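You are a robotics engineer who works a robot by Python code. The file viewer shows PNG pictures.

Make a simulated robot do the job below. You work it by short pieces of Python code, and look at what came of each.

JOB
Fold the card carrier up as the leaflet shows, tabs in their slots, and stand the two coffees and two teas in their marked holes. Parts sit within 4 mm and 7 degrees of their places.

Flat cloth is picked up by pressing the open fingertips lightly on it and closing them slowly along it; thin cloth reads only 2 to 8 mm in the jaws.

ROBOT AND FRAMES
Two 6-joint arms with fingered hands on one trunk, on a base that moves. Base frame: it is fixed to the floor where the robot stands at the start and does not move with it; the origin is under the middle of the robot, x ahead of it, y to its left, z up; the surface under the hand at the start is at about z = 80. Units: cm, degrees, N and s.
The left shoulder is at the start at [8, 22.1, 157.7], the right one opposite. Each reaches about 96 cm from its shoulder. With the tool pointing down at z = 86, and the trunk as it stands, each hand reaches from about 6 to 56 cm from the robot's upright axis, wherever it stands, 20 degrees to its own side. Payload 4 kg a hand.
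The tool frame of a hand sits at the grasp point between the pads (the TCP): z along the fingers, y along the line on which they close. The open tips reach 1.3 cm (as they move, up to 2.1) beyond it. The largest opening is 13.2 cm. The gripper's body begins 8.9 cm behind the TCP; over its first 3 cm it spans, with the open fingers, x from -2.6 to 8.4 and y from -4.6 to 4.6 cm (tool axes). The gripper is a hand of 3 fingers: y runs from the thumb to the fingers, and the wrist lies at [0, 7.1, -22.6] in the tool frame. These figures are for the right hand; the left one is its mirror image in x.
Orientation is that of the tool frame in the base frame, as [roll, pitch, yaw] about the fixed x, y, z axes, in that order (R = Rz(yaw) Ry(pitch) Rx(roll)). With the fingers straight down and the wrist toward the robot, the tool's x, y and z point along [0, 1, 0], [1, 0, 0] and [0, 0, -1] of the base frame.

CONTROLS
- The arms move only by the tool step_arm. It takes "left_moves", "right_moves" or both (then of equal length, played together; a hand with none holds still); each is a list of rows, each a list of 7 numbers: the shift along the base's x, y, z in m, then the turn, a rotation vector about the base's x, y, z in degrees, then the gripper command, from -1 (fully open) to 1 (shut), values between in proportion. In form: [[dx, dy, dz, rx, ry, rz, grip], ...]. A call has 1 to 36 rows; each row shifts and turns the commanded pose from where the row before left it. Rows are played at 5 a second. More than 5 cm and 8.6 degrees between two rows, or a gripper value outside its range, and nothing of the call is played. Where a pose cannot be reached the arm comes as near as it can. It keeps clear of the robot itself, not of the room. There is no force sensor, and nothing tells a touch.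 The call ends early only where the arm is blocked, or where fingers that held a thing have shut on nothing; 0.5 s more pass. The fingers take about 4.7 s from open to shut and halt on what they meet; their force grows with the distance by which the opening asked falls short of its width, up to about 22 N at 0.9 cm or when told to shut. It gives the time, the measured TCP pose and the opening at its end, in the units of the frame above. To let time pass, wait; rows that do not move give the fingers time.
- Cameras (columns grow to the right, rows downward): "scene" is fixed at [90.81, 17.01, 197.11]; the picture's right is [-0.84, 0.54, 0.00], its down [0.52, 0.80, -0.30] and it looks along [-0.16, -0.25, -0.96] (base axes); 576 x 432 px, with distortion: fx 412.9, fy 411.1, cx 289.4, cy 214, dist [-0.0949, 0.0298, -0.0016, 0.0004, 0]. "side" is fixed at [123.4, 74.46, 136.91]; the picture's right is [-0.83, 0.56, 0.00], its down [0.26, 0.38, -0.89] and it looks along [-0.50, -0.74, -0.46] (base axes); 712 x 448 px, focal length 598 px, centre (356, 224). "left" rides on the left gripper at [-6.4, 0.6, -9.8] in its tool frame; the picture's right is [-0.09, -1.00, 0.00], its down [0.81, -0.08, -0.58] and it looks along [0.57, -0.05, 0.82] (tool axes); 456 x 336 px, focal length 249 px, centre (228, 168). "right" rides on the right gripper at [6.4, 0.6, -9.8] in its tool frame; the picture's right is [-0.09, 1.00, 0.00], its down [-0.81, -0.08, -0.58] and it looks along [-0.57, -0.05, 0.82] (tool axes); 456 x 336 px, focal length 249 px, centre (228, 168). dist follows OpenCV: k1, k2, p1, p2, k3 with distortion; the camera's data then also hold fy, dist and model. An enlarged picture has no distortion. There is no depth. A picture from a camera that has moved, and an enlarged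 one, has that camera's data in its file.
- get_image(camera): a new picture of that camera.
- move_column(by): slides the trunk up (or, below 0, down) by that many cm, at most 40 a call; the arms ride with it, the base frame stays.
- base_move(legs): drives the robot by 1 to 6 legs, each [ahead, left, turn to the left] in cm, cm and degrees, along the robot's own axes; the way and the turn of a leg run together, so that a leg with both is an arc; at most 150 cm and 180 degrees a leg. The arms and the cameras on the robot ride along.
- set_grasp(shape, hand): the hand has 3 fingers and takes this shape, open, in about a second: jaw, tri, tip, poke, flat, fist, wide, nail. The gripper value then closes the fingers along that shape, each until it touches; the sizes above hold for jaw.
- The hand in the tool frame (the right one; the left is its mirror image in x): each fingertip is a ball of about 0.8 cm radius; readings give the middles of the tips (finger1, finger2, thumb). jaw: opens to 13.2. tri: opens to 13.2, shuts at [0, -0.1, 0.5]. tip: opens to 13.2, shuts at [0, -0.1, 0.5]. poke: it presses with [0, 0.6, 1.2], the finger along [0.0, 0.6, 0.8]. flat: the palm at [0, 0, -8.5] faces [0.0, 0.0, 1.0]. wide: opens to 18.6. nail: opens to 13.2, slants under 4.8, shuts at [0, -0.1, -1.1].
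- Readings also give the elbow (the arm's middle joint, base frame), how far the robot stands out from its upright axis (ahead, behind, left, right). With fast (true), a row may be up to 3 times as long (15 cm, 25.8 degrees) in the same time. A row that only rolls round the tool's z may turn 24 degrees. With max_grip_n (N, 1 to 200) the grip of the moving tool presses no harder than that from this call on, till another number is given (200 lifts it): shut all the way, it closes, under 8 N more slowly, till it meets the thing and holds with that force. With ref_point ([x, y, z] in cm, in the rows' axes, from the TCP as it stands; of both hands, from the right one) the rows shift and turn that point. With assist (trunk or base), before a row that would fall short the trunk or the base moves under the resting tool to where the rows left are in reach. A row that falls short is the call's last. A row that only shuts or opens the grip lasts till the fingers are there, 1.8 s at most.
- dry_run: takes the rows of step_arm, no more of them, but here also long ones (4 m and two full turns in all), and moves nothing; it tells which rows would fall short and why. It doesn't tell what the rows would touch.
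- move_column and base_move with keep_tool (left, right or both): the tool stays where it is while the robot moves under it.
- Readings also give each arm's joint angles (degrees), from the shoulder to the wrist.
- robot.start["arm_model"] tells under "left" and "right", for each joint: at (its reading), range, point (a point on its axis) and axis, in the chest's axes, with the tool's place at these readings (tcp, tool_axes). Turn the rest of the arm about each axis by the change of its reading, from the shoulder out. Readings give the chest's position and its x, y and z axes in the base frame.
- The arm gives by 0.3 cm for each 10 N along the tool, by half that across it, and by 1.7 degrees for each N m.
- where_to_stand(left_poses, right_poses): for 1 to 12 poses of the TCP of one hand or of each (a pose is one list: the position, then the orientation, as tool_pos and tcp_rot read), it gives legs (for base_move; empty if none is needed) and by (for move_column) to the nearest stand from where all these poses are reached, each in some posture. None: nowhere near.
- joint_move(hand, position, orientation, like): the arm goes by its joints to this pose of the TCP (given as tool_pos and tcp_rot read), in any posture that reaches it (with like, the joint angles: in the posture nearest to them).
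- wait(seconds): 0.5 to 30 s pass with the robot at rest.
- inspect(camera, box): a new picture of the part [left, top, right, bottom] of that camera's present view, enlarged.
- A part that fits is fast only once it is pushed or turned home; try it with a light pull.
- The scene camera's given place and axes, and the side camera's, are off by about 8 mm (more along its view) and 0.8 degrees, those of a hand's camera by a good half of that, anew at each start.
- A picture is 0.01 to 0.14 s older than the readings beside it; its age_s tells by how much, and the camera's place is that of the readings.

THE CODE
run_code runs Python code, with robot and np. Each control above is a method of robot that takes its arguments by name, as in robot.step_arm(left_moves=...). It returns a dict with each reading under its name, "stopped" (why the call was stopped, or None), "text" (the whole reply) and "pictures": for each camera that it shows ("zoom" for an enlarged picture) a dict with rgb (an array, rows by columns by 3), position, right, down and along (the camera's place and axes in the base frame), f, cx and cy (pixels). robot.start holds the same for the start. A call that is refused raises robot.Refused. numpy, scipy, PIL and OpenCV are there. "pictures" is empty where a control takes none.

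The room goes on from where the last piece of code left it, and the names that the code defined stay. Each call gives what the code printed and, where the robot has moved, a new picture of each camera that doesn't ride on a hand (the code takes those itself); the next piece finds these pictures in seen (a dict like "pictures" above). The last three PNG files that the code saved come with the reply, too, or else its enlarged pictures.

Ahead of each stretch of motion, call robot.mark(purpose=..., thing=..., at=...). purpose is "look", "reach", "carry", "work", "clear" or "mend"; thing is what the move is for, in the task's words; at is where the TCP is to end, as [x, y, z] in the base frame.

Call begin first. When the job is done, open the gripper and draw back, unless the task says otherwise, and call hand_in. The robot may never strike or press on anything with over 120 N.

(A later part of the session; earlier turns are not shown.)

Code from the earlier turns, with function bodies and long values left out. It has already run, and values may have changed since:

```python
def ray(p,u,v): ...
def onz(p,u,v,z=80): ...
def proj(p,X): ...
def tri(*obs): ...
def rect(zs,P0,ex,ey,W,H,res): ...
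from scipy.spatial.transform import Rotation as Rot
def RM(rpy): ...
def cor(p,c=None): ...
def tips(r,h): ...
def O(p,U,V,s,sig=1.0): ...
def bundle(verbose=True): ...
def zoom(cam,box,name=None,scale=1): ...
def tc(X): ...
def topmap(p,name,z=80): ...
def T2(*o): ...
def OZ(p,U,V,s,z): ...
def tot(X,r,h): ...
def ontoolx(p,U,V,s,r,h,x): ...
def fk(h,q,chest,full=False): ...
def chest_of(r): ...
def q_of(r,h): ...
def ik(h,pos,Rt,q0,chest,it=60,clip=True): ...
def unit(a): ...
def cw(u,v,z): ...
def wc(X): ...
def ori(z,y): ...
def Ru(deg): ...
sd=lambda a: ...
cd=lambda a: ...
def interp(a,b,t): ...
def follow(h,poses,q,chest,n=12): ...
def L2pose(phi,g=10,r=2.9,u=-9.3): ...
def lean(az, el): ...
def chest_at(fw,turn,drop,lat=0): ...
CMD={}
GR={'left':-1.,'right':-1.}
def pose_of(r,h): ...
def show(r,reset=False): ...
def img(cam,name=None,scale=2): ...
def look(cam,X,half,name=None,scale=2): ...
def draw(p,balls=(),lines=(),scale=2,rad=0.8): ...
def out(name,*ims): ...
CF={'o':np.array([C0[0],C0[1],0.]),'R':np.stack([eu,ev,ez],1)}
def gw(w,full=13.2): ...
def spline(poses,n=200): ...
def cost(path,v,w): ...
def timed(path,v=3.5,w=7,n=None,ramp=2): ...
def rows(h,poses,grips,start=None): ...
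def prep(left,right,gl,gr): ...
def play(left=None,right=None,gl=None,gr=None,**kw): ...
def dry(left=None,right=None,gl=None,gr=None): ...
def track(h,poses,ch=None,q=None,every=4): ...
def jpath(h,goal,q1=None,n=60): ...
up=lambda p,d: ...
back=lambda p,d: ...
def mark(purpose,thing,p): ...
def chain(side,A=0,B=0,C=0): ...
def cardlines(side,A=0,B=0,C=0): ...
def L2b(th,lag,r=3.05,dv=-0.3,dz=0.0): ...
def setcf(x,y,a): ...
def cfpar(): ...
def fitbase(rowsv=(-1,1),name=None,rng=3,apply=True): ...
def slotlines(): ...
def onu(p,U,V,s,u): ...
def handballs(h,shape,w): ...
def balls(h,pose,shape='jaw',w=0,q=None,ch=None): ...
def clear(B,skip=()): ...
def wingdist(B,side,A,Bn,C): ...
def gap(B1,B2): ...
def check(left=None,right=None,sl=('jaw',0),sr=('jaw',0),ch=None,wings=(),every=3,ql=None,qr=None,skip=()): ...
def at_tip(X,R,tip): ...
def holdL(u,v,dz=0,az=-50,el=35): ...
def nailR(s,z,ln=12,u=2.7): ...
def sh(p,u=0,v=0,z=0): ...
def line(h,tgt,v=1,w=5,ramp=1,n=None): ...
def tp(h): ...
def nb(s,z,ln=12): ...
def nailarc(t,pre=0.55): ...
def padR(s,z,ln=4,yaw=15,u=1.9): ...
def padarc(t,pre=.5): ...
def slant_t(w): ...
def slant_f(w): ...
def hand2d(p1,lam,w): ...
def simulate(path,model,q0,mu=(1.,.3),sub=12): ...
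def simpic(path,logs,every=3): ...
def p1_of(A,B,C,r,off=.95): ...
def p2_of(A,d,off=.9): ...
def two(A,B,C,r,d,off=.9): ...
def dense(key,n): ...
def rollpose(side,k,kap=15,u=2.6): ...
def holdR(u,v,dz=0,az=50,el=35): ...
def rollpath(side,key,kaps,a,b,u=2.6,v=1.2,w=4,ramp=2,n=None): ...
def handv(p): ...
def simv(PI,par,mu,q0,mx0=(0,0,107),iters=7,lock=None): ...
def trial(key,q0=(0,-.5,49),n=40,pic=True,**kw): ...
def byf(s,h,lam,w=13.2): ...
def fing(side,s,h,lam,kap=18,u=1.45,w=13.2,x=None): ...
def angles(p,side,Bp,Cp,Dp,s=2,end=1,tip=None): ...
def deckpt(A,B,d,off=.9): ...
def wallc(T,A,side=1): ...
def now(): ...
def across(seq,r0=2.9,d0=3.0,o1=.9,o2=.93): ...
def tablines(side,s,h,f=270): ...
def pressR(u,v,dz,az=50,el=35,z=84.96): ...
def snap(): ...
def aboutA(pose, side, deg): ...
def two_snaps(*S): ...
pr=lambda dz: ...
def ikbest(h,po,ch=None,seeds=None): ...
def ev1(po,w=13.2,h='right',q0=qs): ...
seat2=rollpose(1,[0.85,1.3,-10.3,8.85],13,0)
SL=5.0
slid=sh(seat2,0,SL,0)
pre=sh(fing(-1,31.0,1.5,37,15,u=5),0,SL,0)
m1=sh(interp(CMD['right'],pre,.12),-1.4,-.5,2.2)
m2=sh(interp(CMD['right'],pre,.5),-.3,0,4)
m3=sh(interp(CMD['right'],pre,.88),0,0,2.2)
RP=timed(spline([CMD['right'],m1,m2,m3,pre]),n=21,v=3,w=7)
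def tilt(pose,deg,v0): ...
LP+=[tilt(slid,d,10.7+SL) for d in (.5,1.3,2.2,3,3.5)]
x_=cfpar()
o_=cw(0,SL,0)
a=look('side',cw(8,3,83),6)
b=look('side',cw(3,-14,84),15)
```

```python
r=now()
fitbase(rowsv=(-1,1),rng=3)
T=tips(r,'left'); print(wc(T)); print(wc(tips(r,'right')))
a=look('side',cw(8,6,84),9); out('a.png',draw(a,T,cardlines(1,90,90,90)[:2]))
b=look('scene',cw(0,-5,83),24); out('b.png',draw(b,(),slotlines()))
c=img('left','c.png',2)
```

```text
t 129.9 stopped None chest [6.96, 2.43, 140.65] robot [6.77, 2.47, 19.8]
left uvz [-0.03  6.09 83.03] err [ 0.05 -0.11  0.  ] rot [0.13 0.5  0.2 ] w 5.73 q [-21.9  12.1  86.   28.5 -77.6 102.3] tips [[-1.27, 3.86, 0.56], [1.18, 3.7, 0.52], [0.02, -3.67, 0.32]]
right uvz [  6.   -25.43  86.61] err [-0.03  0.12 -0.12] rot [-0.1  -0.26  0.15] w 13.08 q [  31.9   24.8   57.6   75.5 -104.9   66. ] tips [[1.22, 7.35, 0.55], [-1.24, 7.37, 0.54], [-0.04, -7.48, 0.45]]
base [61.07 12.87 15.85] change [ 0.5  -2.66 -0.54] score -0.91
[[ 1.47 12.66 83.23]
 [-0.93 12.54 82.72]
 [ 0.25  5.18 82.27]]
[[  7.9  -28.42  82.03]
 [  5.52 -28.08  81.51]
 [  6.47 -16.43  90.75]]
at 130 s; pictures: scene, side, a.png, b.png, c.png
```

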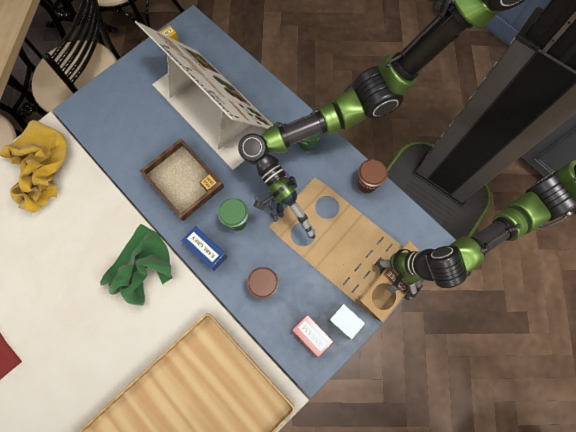

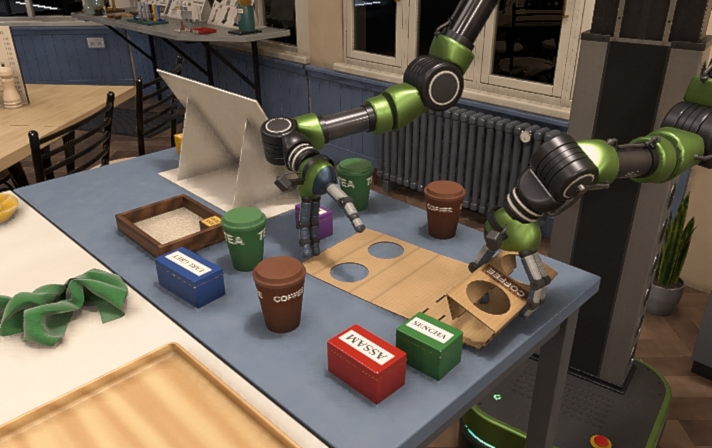

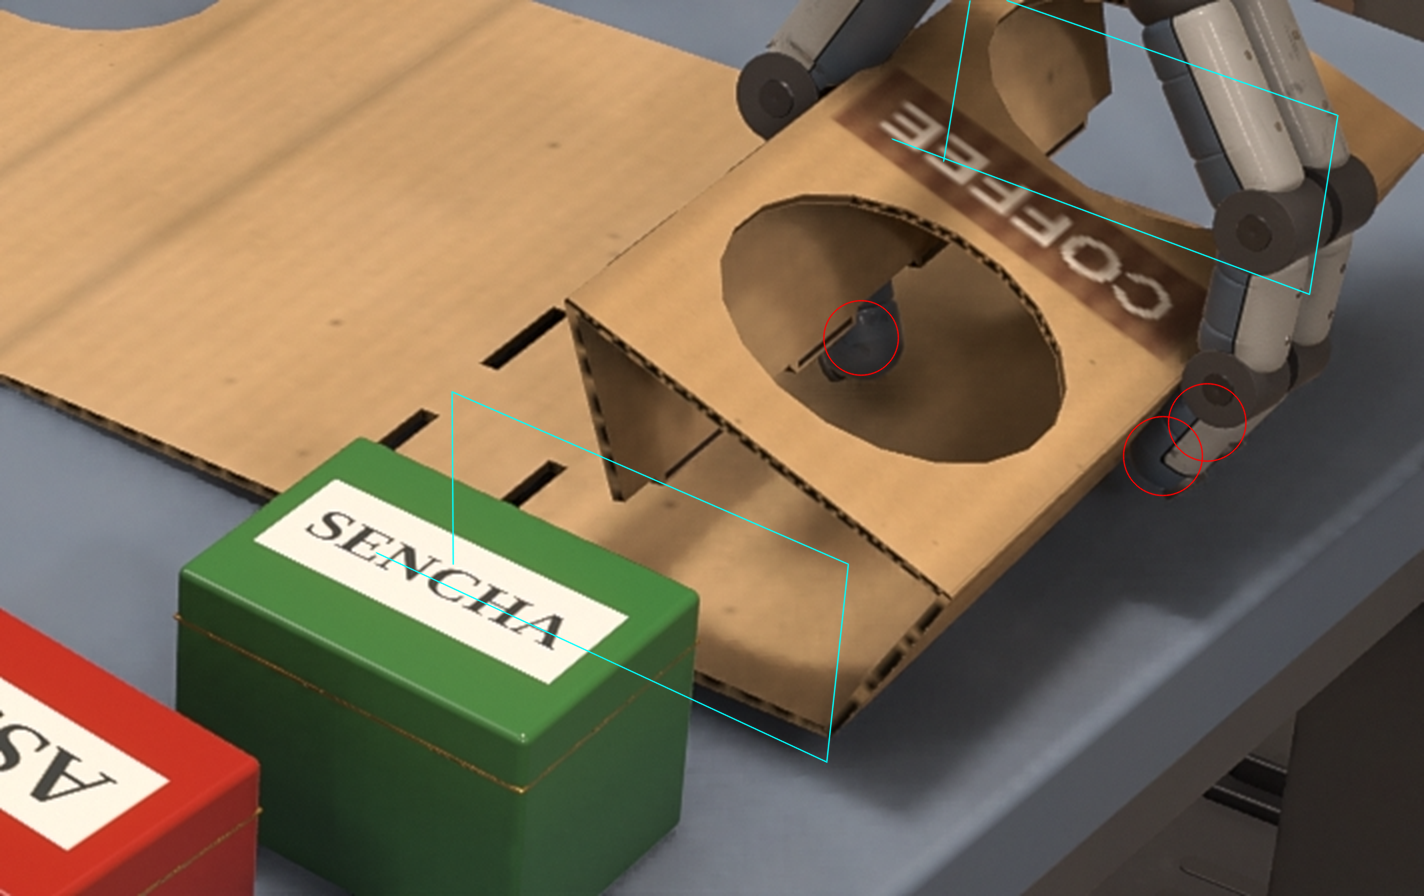

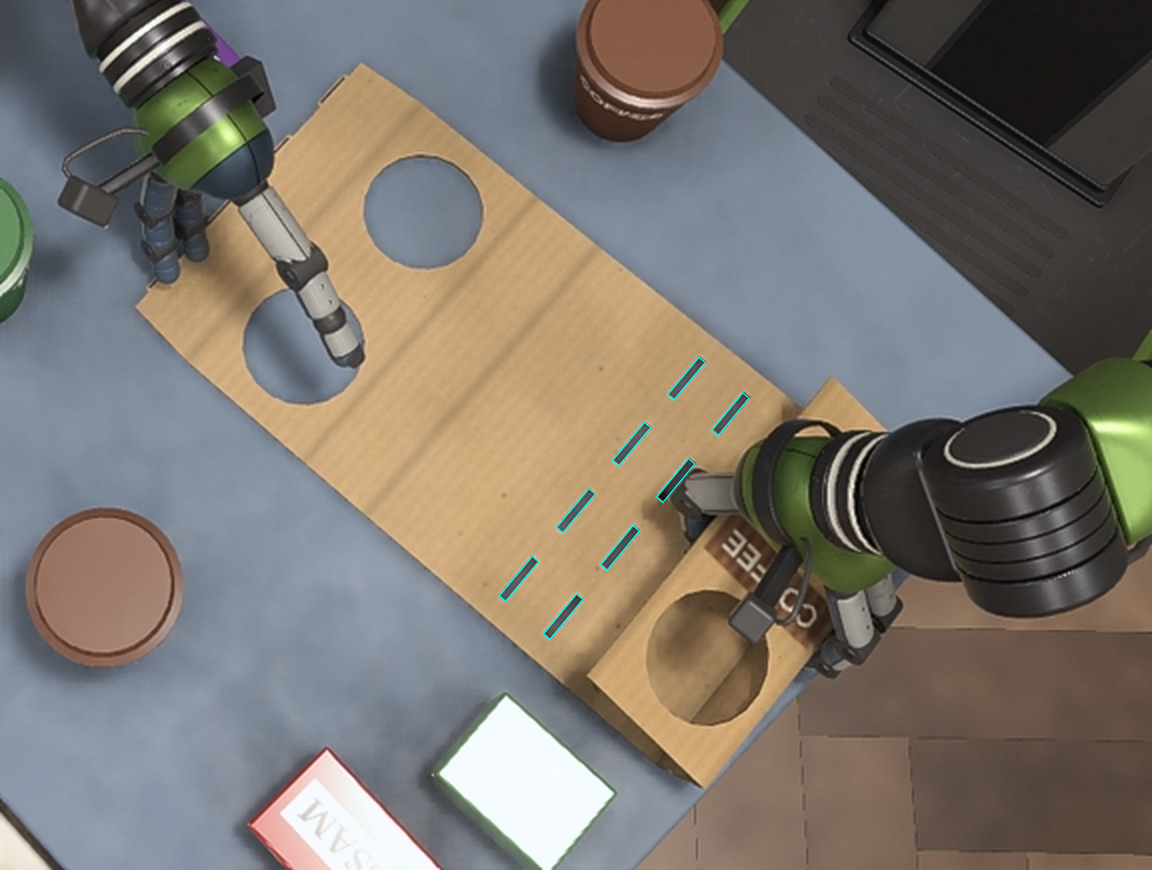

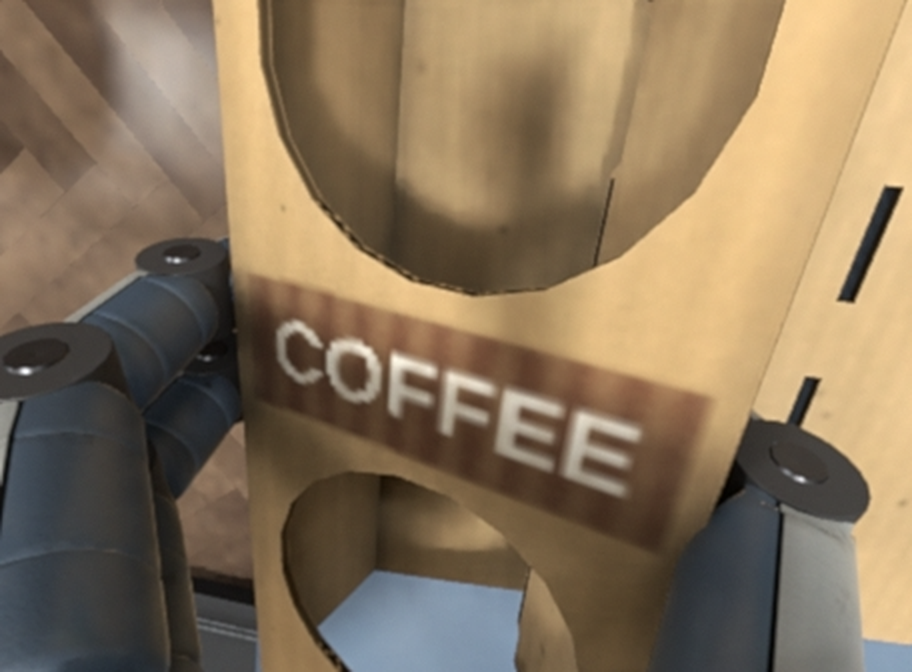

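```python
print(onu(a,832,733,2,10.8)); angles(a,1,(944,598),(570,305),(619,498))
def Rv(deg): return Rot.from_rotvec(np.radians(deg)*CF['R'][:,1]).as_matrix()
def rotabout(pose,Rm,c_): return (c_+Rm@(pose[0]-c_),Rm@pose[1])
G0=CMD['left']
def lifted(dv,t,ro): return sh(rotabout(rotabout(G0,Ru(-t),cw(0,10.6,80.9)),Rv(-ro),cw(-10.8,0,80)),0,dv,0)
LP=timed(spline([G0,lifted(1.5,0,0),lifted(2.5,5,1.5),lifted(2.9,12,5.5),lifted(3,20,10)]),v=.7,w=3.5); print(len(LP))
check(LP,None,sl=('jaw',5.7),sr=('jaw',13.2),every=3)
mark('work','card carrier, lift right end flap',LP[-1])
r=play(LP)
b=look('side',cw(5,-6,85),18); out('b.png',draw(b,(),[]))
c=img('right','c.png',2)
```

```text
[10.8  10.66 80.84]
[array([12.62, 84.98]), array([ 4.17, 87.95]), array([ 5.34, 83.68])] len [5.26 8.95 4.43] abs [ 67.43 160.63 285.29] rel [ 67.43  93.2  124.66]
12
0 l [ 0.1  9.1 83. ] q[-21  12  85  29 -77 101] e0.0 sencha 11.7 low 81.4 |  gap 19.2
3 l [ 0.1 10.8 83.1] q[-19  11  87  30 -78  99] e0.0 sencha 11.8 low 81.5 |  gap 20.8
6 l [-0.1 12.  84. ] q[-14   7  91  40 -77  93] e0.0 sencha 12.9 low 82.2 |  gap 22.5
9 l [-0.5 12.6 85. ] q[ -9   4  94  50 -75  85] e0.0 sencha 13.4 low 82.7 |  gap 23.9
11 l [-0.7 12.7 85.3] q[ -8   3  95  53 -75  82] e0.0 sencha 13.6 low 82.8 |  gap 24.3
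max dq 3
t 133.2 stopped None chest [6.92, 2.46, 140.65] robot [6.77, 2.47, 19.8]
left uvz [-0.77 12.71 85.34] err [-0.1  -0.01  0.02] rot [0.06 0.35 0.16] w 5.96 q [ -8.    2.1  95.6  53.  -75.1  82.8] tips [[-1.2, 3.93, 0.49], [1.12, 3.88, 0.56], [-0.03, -3.81, 0.32]]
right uvz [  6.49 -22.67  86.63] err [-0.02  0.13 -0.1 ] rot [-0.11 -0.36  0.15] w 13.08 q [  31.9   24.9   57.5   75.5 -104.9   66. ] tips [[1.22, 7.35, 0.55], [-1.24, 7.37, 0.54], [-0.04, -7.48, 0.45]]
at 133 s; pictures: scene, side, b.png, c.png
```

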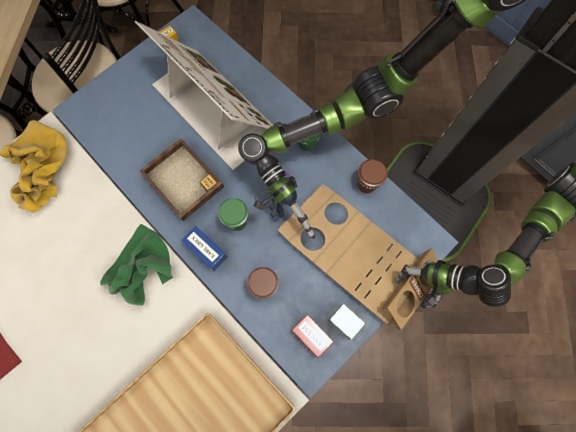

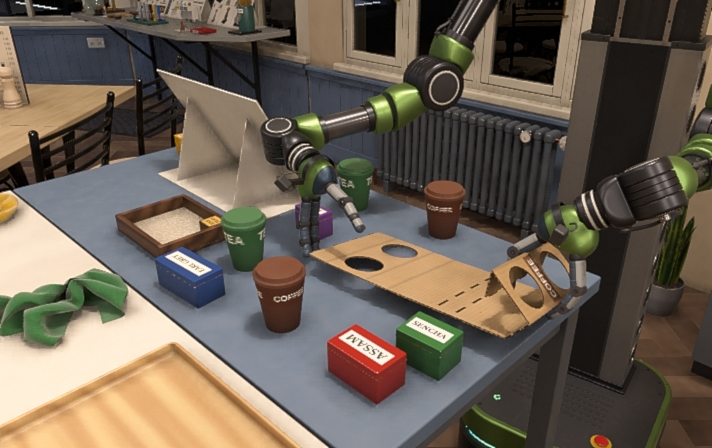

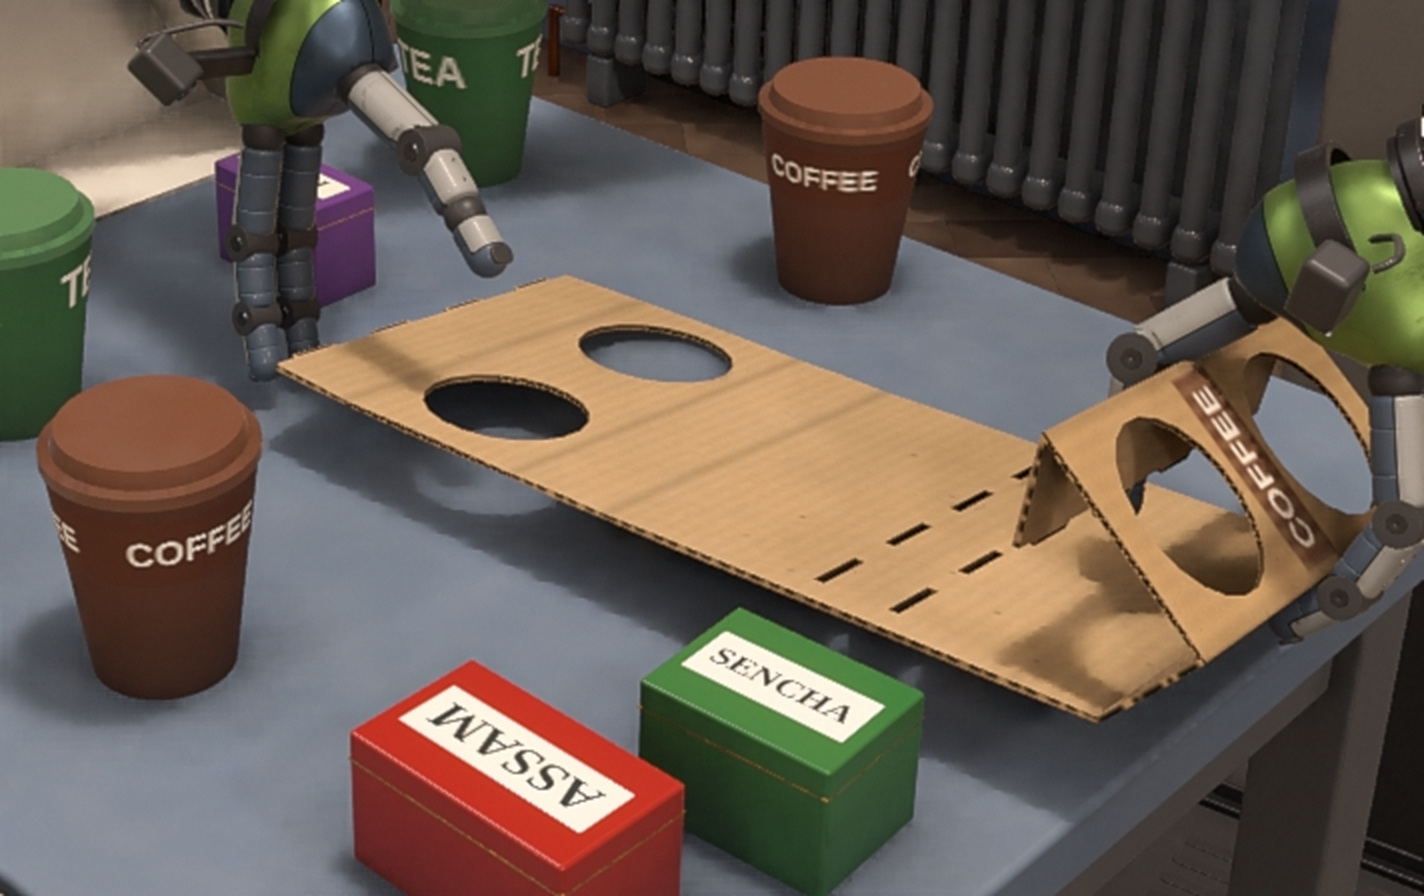

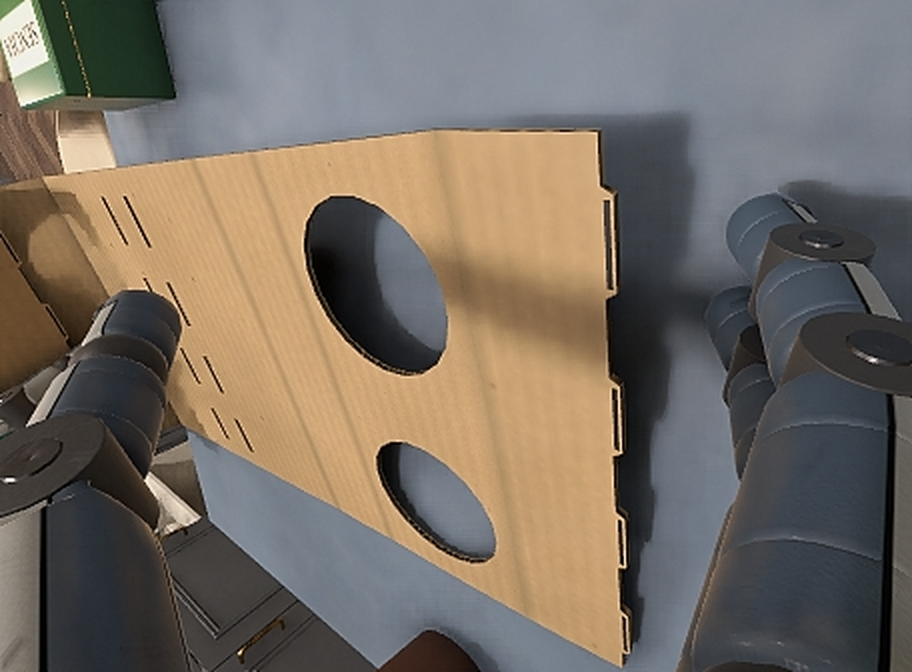

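```python
print(T2((b,278,366,2),(c,600,130,2)),T2((b,568,276,2),(c,623,667,2)),T2((b,1100,718,2),(c,44,178,2)))
```

```text
(array([77.84, -8.93, 83.93]), [0.17, 0.17]) (array([ 57.99, -14.61,  80.09]), [0.11, 0.11]) (array([67.21, 29.21, 84.4 ]), [0.08, 0.08])
at 133 s; pictures: none, as the robot has not moved
```

```python
print(wc(np.array([77.84,-8.93,83.93])),wc(np.array([57.99,-14.61,80.09])),wc(np.array([67.21,29.21,84.4])))
ins=sh(fing(-1,27.2,1.0,49,15,u=5.2),0,3.1,0)
RP=timed(spline([CMD['right'],sh(fing(-1,29.8,1.05,42,15,u=5.3),0,3.1,0),ins]),v=.9,w=3.5); n=len(RP)
LP=line('left',lifted(3,22,13),n=4)+[lifted(3,22,13)]*(n-4)
check(None,RP,sl=('jaw',5.9),sr=('jaw',13.2),every=2)
mark('reach','card carrier, right end flap',ins)
r=play(LP,RP)
b=look('side',cw(6,-22,83),7); out('b.png',draw(b,tips(r,'right'),[]))
c=img('right','c.png',2)
```

```text
[ 10.18 -25.55  83.93] [-10.47 -25.59  80.09] [10.37 14.04 84.4 ]
0 r [  6.5 -22.6  86.7] q[  32   26   55   76 -105   66] e0.0 leaflet 2.5 low 80.8 |  gap 24.2
2 r [  6.3 -21.4  86.8] q[  32   26   51   81 -105   65] e0.0 leaflet 2.9 low 80.3 |  gap 23.4
4 r [  6.2 -20.1  87.2] q[  32   27   48   85 -105   64] e0.0 leaflet 3.5 low 80.3 |  gap 22.6
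5 r [  6.2 -19.8  87.3] q[  31   27   48   86 -105   64] e0.0 leaflet 3.7 low 80.4 |  gap 22.5
max dq 3
t 135.0 stopped None chest [6.91, 2.46, 140.65] robot [6.77, 2.47, 19.8]
left uvz [-1.12 12.71 85.85] err [-0.15 -0.1  -0.02] rot [-0.05  0.1   0.14] w 6.05 q [ -6.9   0.1  97.1  56.1 -74.   78.8] tips [[-1.27, 4.11, 0.55], [1.19, 3.98, 0.55], [-0.03, -3.81, 0.32]]
right uvz [  6.21 -19.86  87.2 ] err [-0.02 -0.03 -0.05] rot [ 0.01 -0.03 -0.01] w 13.09 q [  31.6   25.6   49.9   85.8 -105.7   65. ] tips [[1.22, 7.35, 0.55], [-1.17, 7.61, 0.43], [-0.04, -7.48, 0.45]]
at 135 s; pictures: scene, side, b.png, c.png
```

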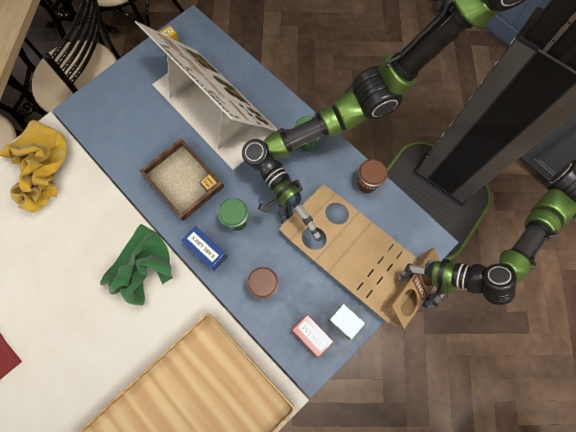

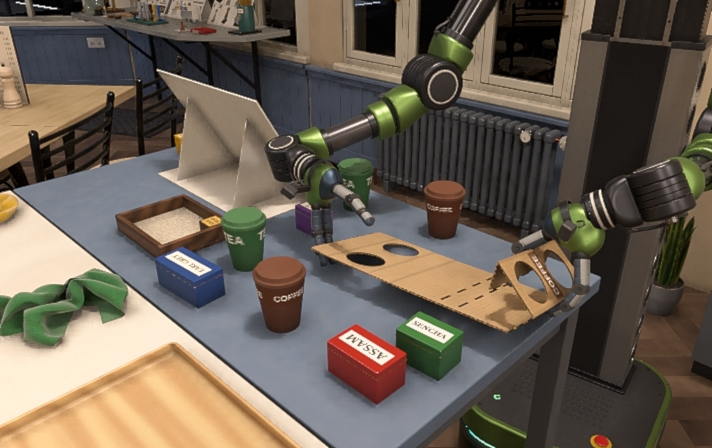

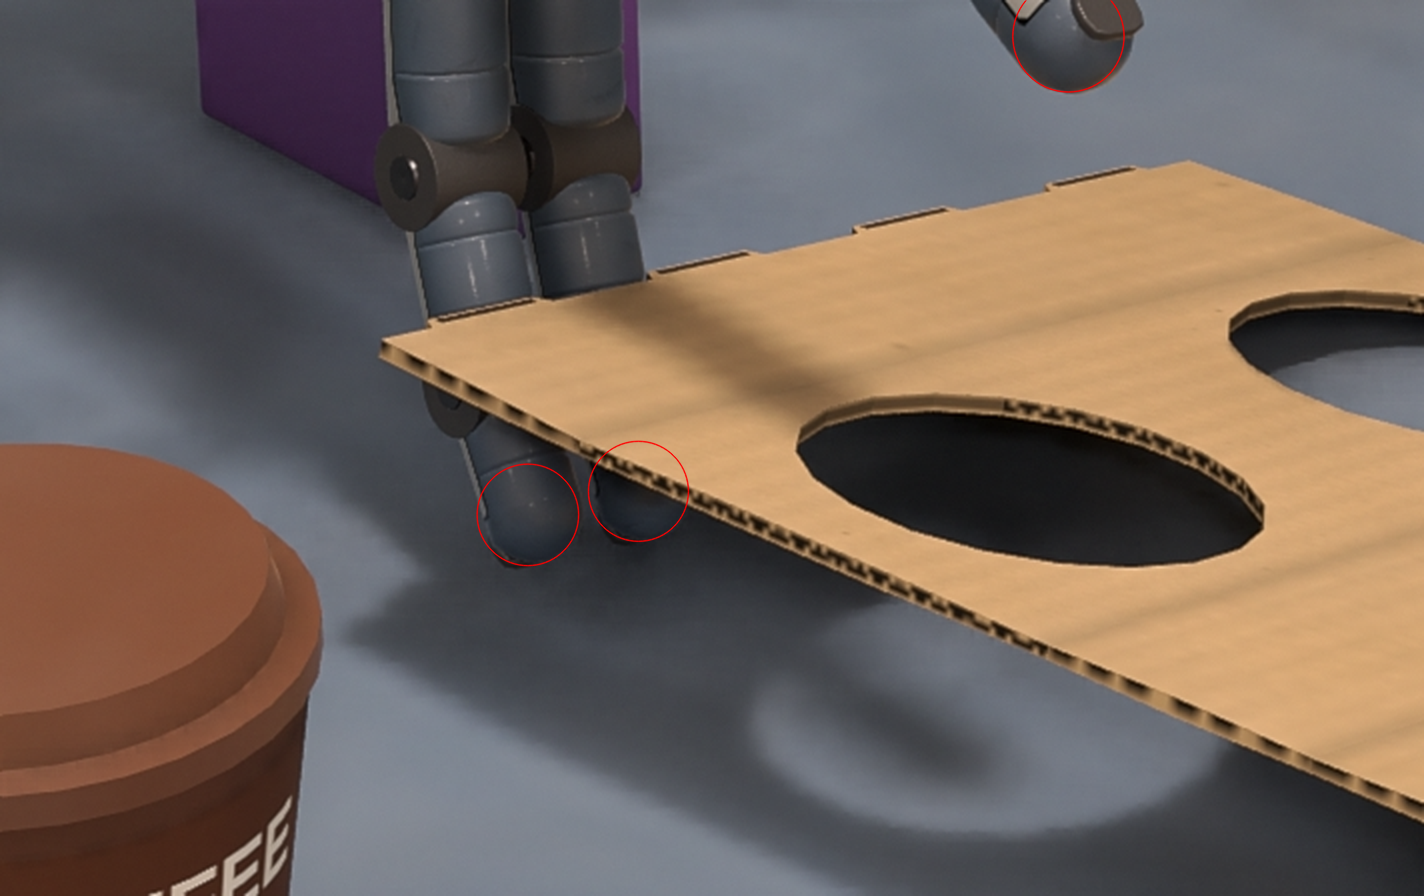

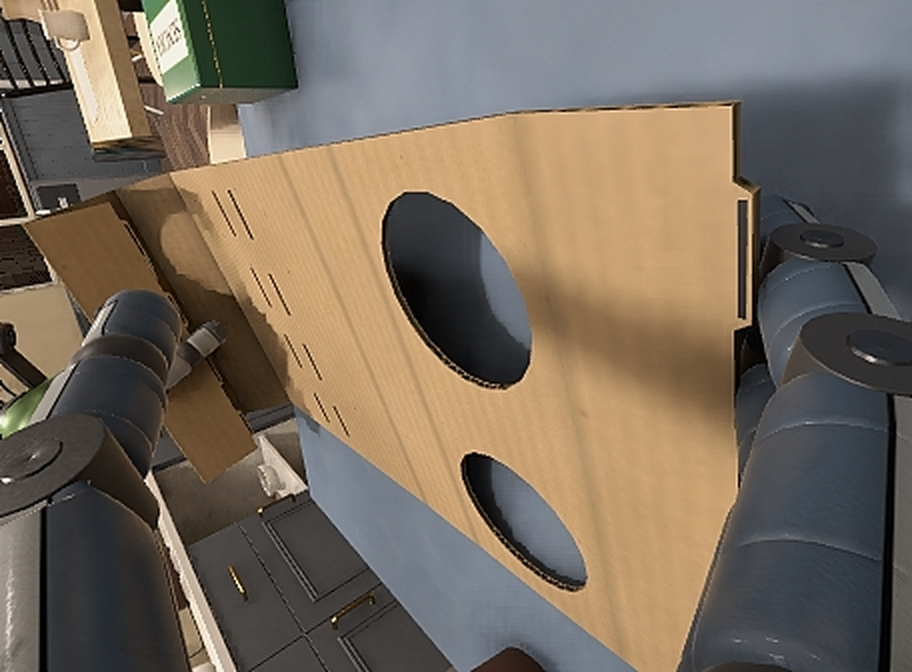

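```python
DV=3.0
def enve(A,B,C,r,o,d):
    a_=p1_of(A,B,C,r,o); b_=p2_of(A,d,.88); e=b_-a_; return [a_[0]+DV,a_[1],np.degrees(np.arctan2(-e[1],e[0])),np.linalg.norm(e)-1.7]
KU=np.array([enve(56,96,123,5.74,.52,2.75),enve(55,85,101,5.7,.6,2.6),enve(53,67,79,5.6,.7,2.45),enve(51,48,59,5.3,1.1,2.4)]); print(KU)
down=sh(lifted(2.9,8,0),0,0,-.65); print(wc(down[0]),wc(rollpose(1,KU[0],13,.35)[0]))
KU[-1,3]=min(KU[-1,3],13.2)
L1=timed(spline([CMD['left'],sh(lifted(2.95,14,6),0,0,-.3),down]),v=.7,w=3.5)
mark('work','card carrier, set down',down)
r=play(L1)
b=look('side',cw(5,-4,85),19); out('b.png',draw(b,(),[]))
```

```text
[[ 8.26  2.36  4.29  5.92]
 [ 6.11  4.94 18.87  8.55]
 [ 6.41 10.39 43.71 11.27]
 [10.65 15.55 70.12 13.44]]
[ 0.1  12.1  82.59] [ 0.26 12.14 82.57]
t 137.2 stopped None chest [6.93, 2.46, 140.65] robot [6.77, 2.47, 19.8]
left uvz [ 0.14 12.14 82.64] err [0.04 0.04 0.05] rot [0.03 0.22 0.24] w 6.07 q [-14.    9.2  87.6  38.9 -78.4  94.6] tips [[-1.27, 4.11, 0.55], [1.19, 3.89, 0.45], [-0.03, -3.81, 0.32]]
right uvz [  6.2  -19.84  87.16] err [-0.03 -0.01 -0.09] rot [ 0.01 -0.03 -0.01] w 13.07 q [  31.6   25.6   49.8   85.8 -105.7   64.9] tips [[1.22, 7.35, 0.55], [-1.21, 7.23, 0.65], [-0.04, -7.48, 0.45]]
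at 137 s; pictures: scene, side, b.png
```

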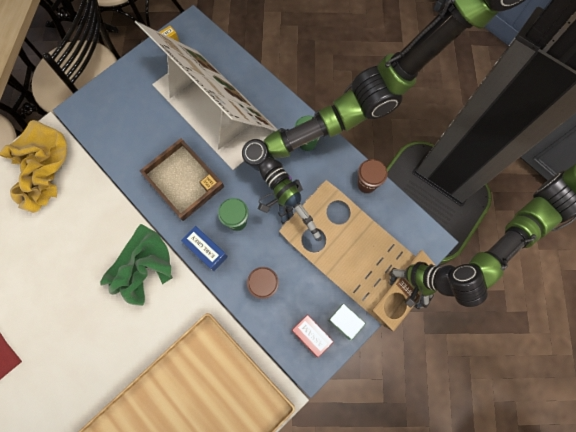

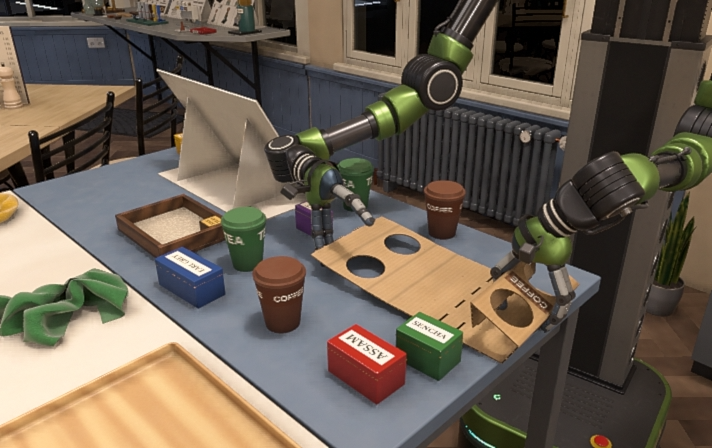

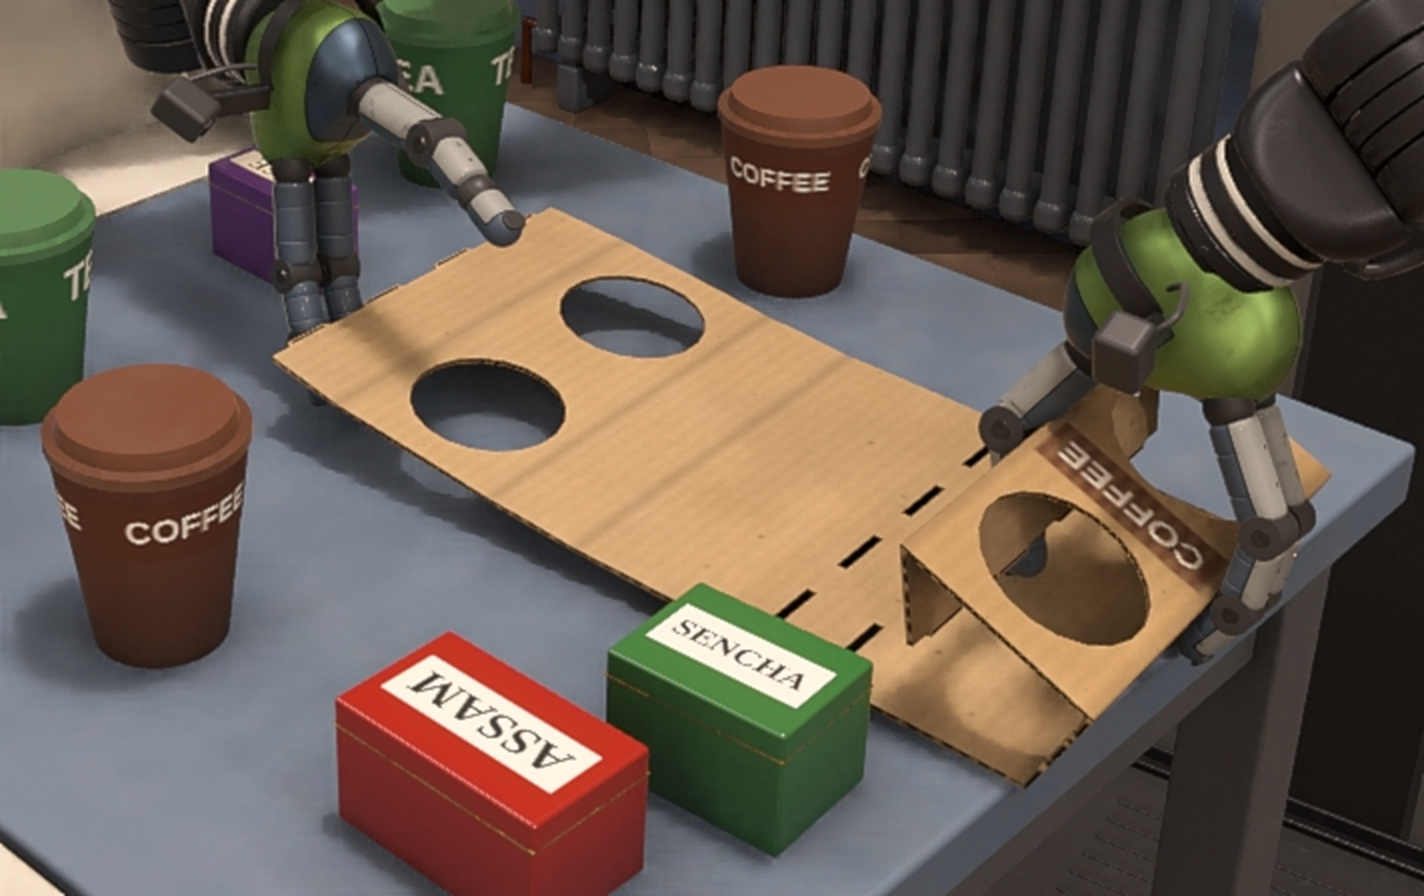

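```python
KU[0,:3]=[8.2,2.15,1.5]; print(wc(rollpose(1,KU[0],13,.2)[0]),np.degrees(Rot.from_matrix(rollpose(1,KU[0],13,.2)[1]@CMD['left'][1].T).magnitude()))
LU,G=rollpath(1,KU,[13,14,16,19],0,3,u=.2,v=1.1,w=4.5); G=[min(g,gw(8.0)) for g in G[1:]+G[-1:]]; print(len(LU),np.round([(1-g)*6.6 for g in G],1))
check(LU,None,sl=('jaw',[(1-g)*6.6 for g in G]),sr=('jaw',13.2),every=4)
mark('clear','card carrier, left wing',LU[-1])
r=play(LU,gl=G)
b=look('side',cw(5,-4,86),21); out('b.png',draw(b,(),[]))
c=img('right','c.png',2)
```

```text
[ 0.11 12.07 82.55] 0.6220189991222522
20 [ 8.   8.   8.   8.   8.2  8.6  9.1  9.5  9.9 10.4 10.8 11.2 11.6 12.  12.3 12.6 12.9 13.1 13.2 13.2]
0 l [ 0.1 12.  82.6] q[-13  10  86  40 -78  93] e0.0 sencha 11.9 low 80.9 |  gap 20.7
4 l [ 0.1 11.1 83.3] q[-10   9  85  52 -78  88] e0.0 sencha 12.6 low 80.7 |  gap 20.5
8 l [ 0.1 11.4 84.5] q[ -4   8  82  67 -79  81] e0.0 sencha 12.8 low 80.4 |  gap 20.6
12 l [ 0.1 11.4 86.2] q[  2   9  76  85 -83  73] e0.0 sencha 13.2 low 80.3 |  gap 20.2
16 l [ 0.1 12.5 87.9] q[  6  11  64 103 -89  66] e0.0 sencha 13.2 low 80.3 |  gap 22.4
19 l [ 0.1 13.5 88.7] q[  8  13  57 111 -94  63] e0.0 sencha 13.2 low 80.7 |  gap 24.5
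max dq 5
t 141.9 stopped None chest [6.96, 2.43, 140.68] robot [6.77, 2.47, 19.8]
left uvz [ 0.08 13.69 88.79] err [0.01 0.15 0.04] rot [ 0.07  0.19 -0.18] w 13.17 q [  8.2  12.   58.  110.7 -94.2  63.4] tips [[-1.16, 7.37, 0.48], [1.21, 7.53, 0.52], [0.05, -7.52, 0.39]]
right uvz [  6.23 -19.78  87.21] err [ 0.    0.05 -0.04] rot [-0.12 -0.2   0.07] w 13.15 q [  31.7   25.6   50.1   85.7 -105.7   65. ] tips [[1.22, 7.35, 0.55], [-1.19, 7.5, 0.49], [-0.04, -7.48, 0.45]]
at 142 s; pictures: scene, side, b.png, c.png
```

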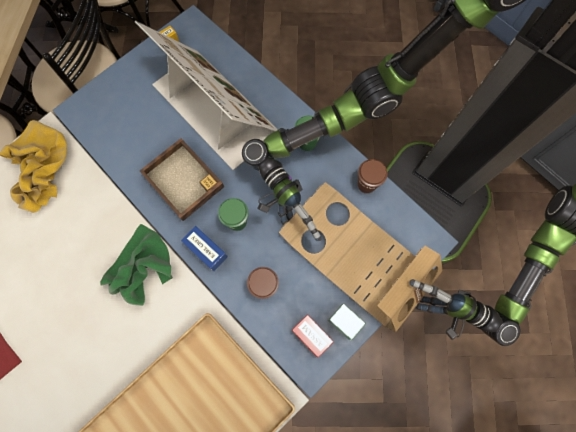

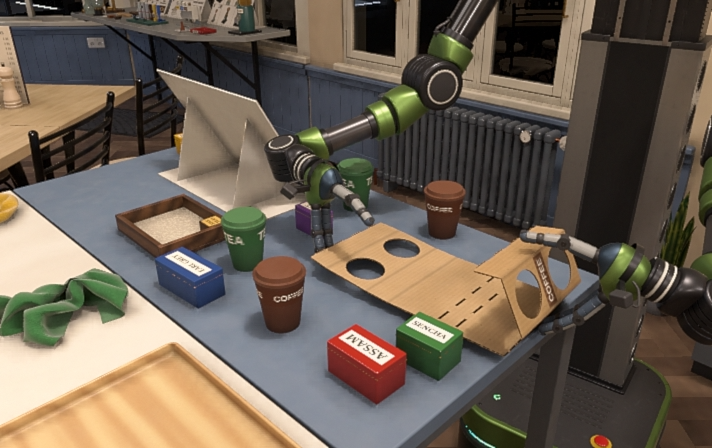

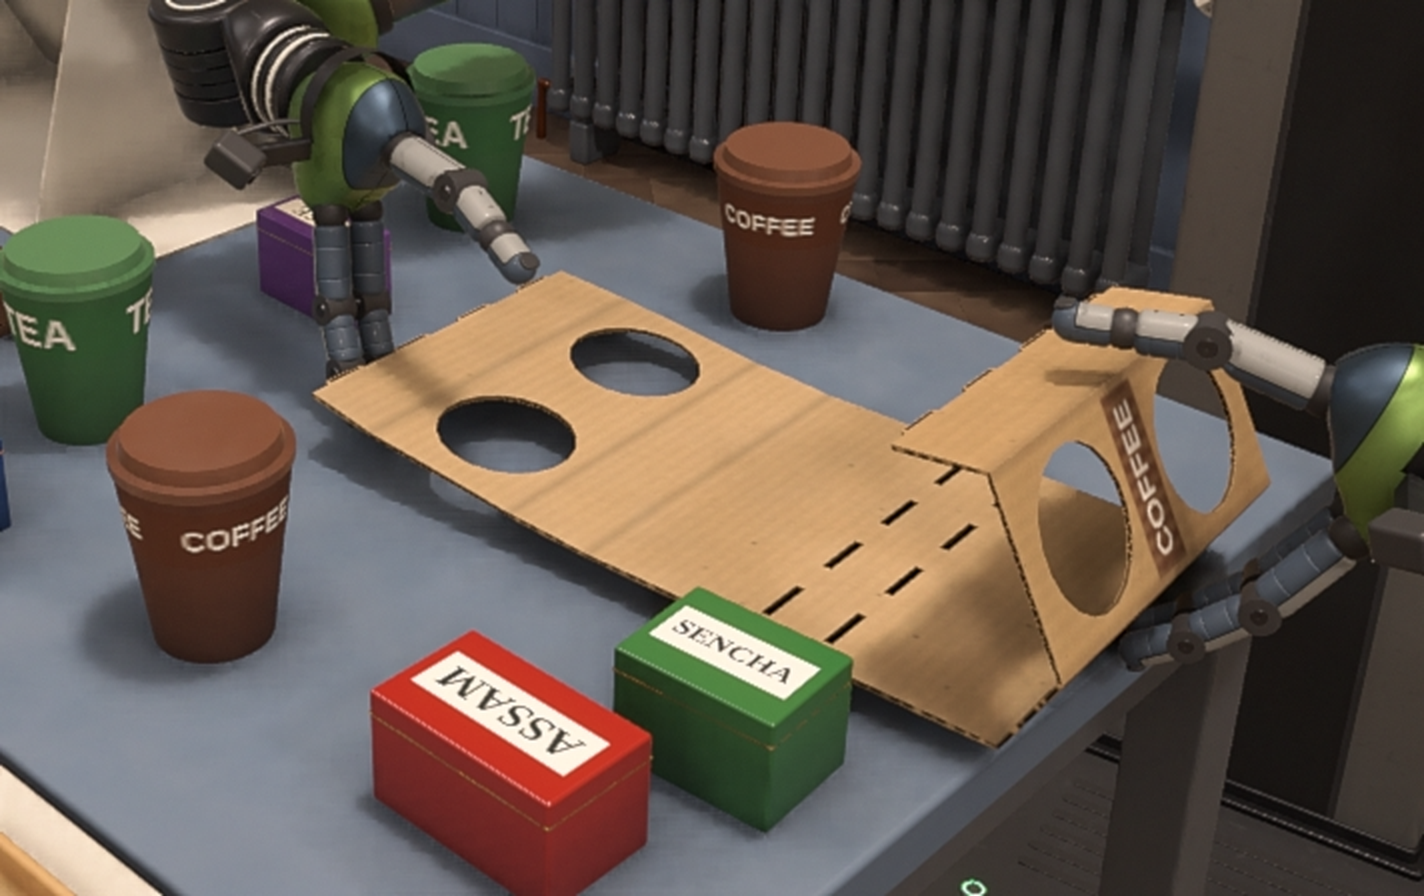

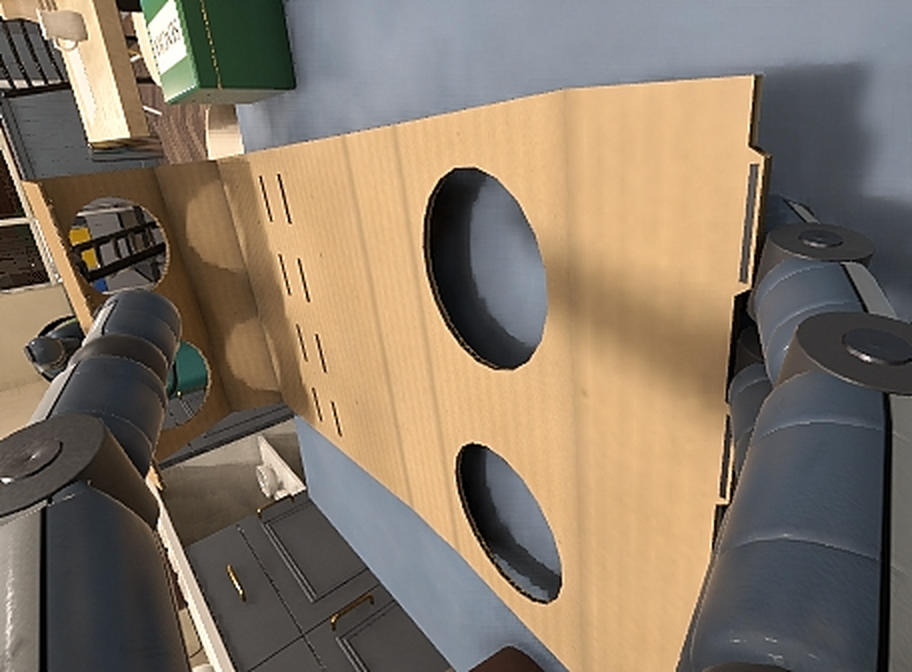

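```python
x_=cfpar(); o_=cw(0,3,0); setcf(o_[0],o_[1],x_[2])
fitbase(rowsv=(-1,1),rng=2)
print('A',onu(b,998,745,2,10.8)); restL=angles(b,1,(1058,686),(991,472),(893,448))
for o in (((b,313,395,2),(c,756,76,2)),):
    X,e=T2(*o); print(wc(X),e)
print(onu(b,561,272,2,-10.35),onu(b,313,395,2,10.35))
print(wc(tips(r,'right')),wc(tips(r,'left')))
out('b.png',draw(b,(),cardlines(1,*restL)+cardlines(-1,8,3,1)))
```

```text
base [59.85 16.55 16.08] change [-0.4   0.79  0.23] score -0.88
A [10.8  10.48 81.42]
[array([12.64, 85.47]), array([ 8.74, 93.88]), array([ 4.22, 93.02])] len [5.71 9.27 4.6 ] abs [ 69.11 114.86 190.72] rel [69.11 45.76 75.86]
[ 10.33 -28.93  83.47] [0.01, 0.01]
[-10.35 -28.8   82.7 ] [ 10.35 -28.9   83.49]
[[  7.64 -28.35  81.54]
 [  5.3  -28.02  81.04]
 [  6.38 -18.42  92.55]] [[ 1.54 12.25 81.83]
 [-0.7  11.56 81.41]
 [ 0.37  6.89 95.73]]
at 142 s; pictures: b.png
```

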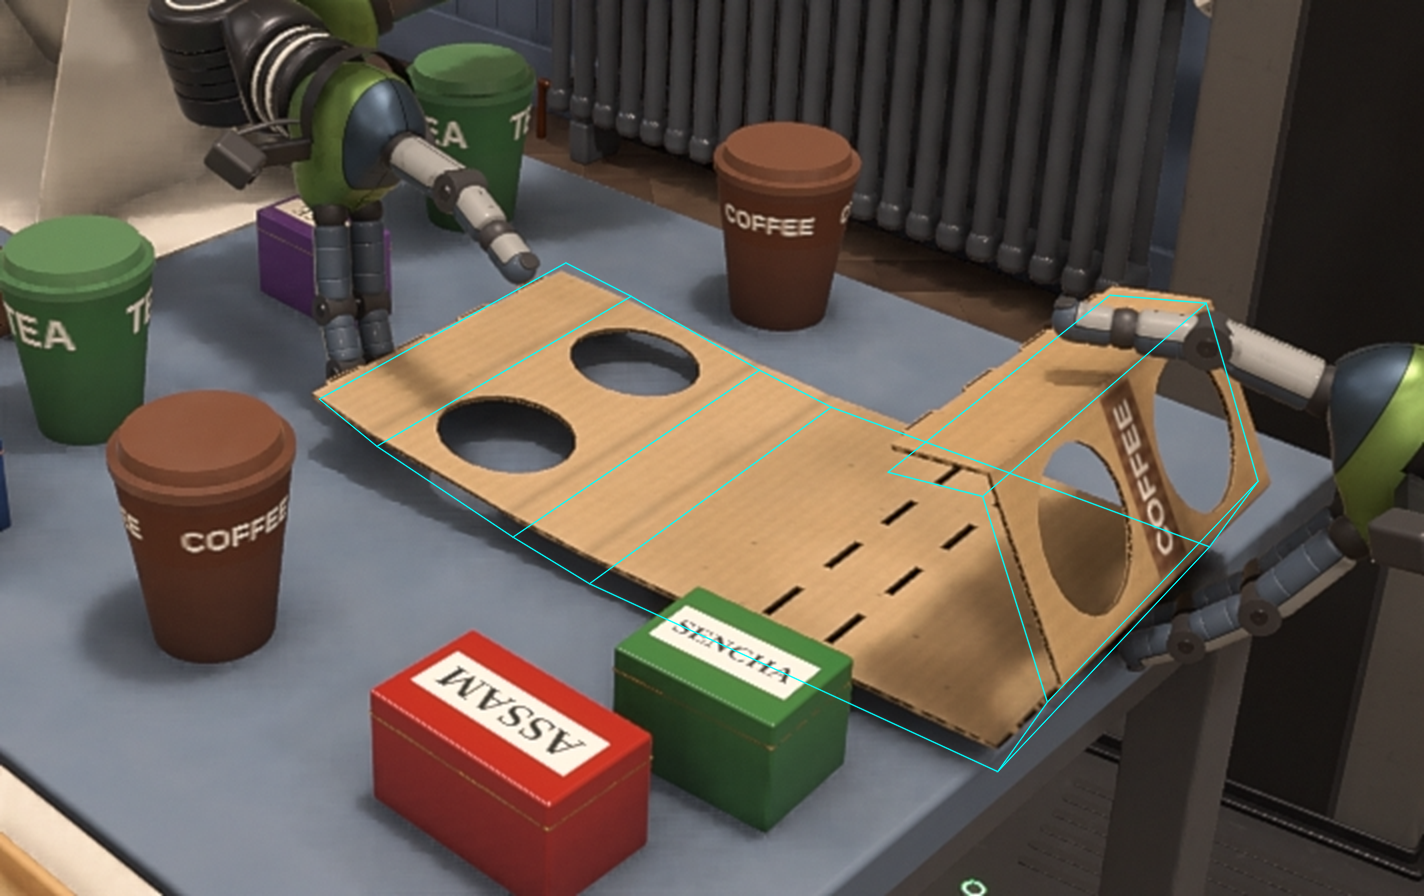

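```python
ch=chest_of(r); WL=(1,57,53,76)
def fC(C,rr,lam,u=5.3,kap=15): return fing(-1,*p1_of(0,0,C,rr,.93),lam,kap,u=u)
RS=[fC(30,3.8,49),fC(70,3.4,35),fC(112,3.1,22)]
BRs=[balls('right',p_,'jaw',13.2,ik('right',*p_,q_of(r,'right'),ch)[0],ch) for p_ in RS]
print([wingdist(B,-1,0,0,C_).min().round(2) for B,C_ in zip(BRs,(30,70,112))],[wc(B[24,:3]).round(1) for B in BRs])
for az in (-15,-30,-40,-50):
    for el in (30,40,50):
        po=holdL(0,-20.3,0,az,el); q_,e=ik('left',*po,np.array([-30,20,60,-50,-100,-10.]),ch); B=balls('left',po,'jaw',0,q_,ch); c_=clear(B); k=min(c_,key=c_.get)
        print(az,el,q_.round(0),'e %.1f'%e,k,c_[k].round(1),'wing %.1f flap %.1f'%(wingdist(B,*WL).min(),np.sort(wingdist(B,-1,0,0,112))[3]),'gaps',[round(gap(B,x),1) for x in BRs])
```

```text
[np.float64(-0.37), np.float64(-0.01), np.float64(-0.0)] [array([  6.4, -18.6,  92.8]), array([  6.4, -14.4,  91.9]), array([  6.4, -10.3,  89.3])]
-15 30 [-50.  15.  61.  53. -15.  54.] e 0.0 cofN -0.7 wing 10.4 flap -0.4 gaps [np.float64(6.4), np.float64(5.2), np.float64(3.8)]
-15 40 [-48.  17.  64.  37. -27.  75.] e 0.0 cofN 1.6 wing 10.5 flap -0.5 gaps [np.float64(6.2), np.float64(4.3), np.float64(1.4)]
-15 50 [-47.  21.  63.  34. -37.  84.] e 0.0 cofN 3.6 wing 11.1 flap -0.5 gaps [np.float64(4.0), np.float64(2.7), np.float64(-0.7)]
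-30 30 [-43.  14.  62.  70. -34.  30.] e 0.0 cofN 1.8 wing 5.6 flap -0.7 gaps [np.float64(6.7), np.float64(5.3), np.float64(3.7)]
-30 40 [-43.  17.  64.  55. -41.  50.] e 0.0 cofN 2.9 wing 6.9 flap -0.7 gaps [np.float64(6.4), np.float64(4.8), np.float64(1.3)]
-30 50 [-42.  21.  62.  48. -50.  63.] e 0.0 cofN 4.4 wing 8.8 flap -0.6 gaps [np.float64(4.0), np.float64(2.8), np.float64(-0.8)]
-40 30 [-39.  16.  59.  72. -47.  22.] e 0.0 cofN 3.4 wing 3.0 flap -0.1 gaps [np.float64(6.9), np.float64(5.3), np.float64(3.6)]
-40 40 [-39.  19.  61.  60. -52.  39.] e 0.0 cofN 4.0 wing 5.0 flap -0.5 gaps [np.float64(6.3), np.float64(4.9), np.float64(1.2)]
-40 50 [-39.  23.  59.  52. -59.  52.] e 0.0 cofN 5.2 wing 7.6 flap -0.6 gaps [np.float64(4.0), np.float64(2.8), np.float64(-0.9)]
-50 30 [-35.  20.  54.  73. -59.  15.] e 0.0 cofN 4.8 wing 1.0 flap 0.3 gaps [np.float64(6.8), np.float64(5.2), np.float64(3.5)]
-50 40 [-36.  22.  56.  63. -63.  30.] e 0.0 cofN 5.1 wing 4.1 flap 0.0 gaps [np.float64(6.1), np.float64(4.5), np.float64(1.1)]
-50 50 [-37.  27.  54.  55. -68.  42.] e 0.0 cofN 5.9 wing 7.1 flap -0.3 gaps [np.float64(4.0), np.float64(2.7), np.float64(-0.9)]
at 142 s; pictures: none, as the robot has not moved
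```

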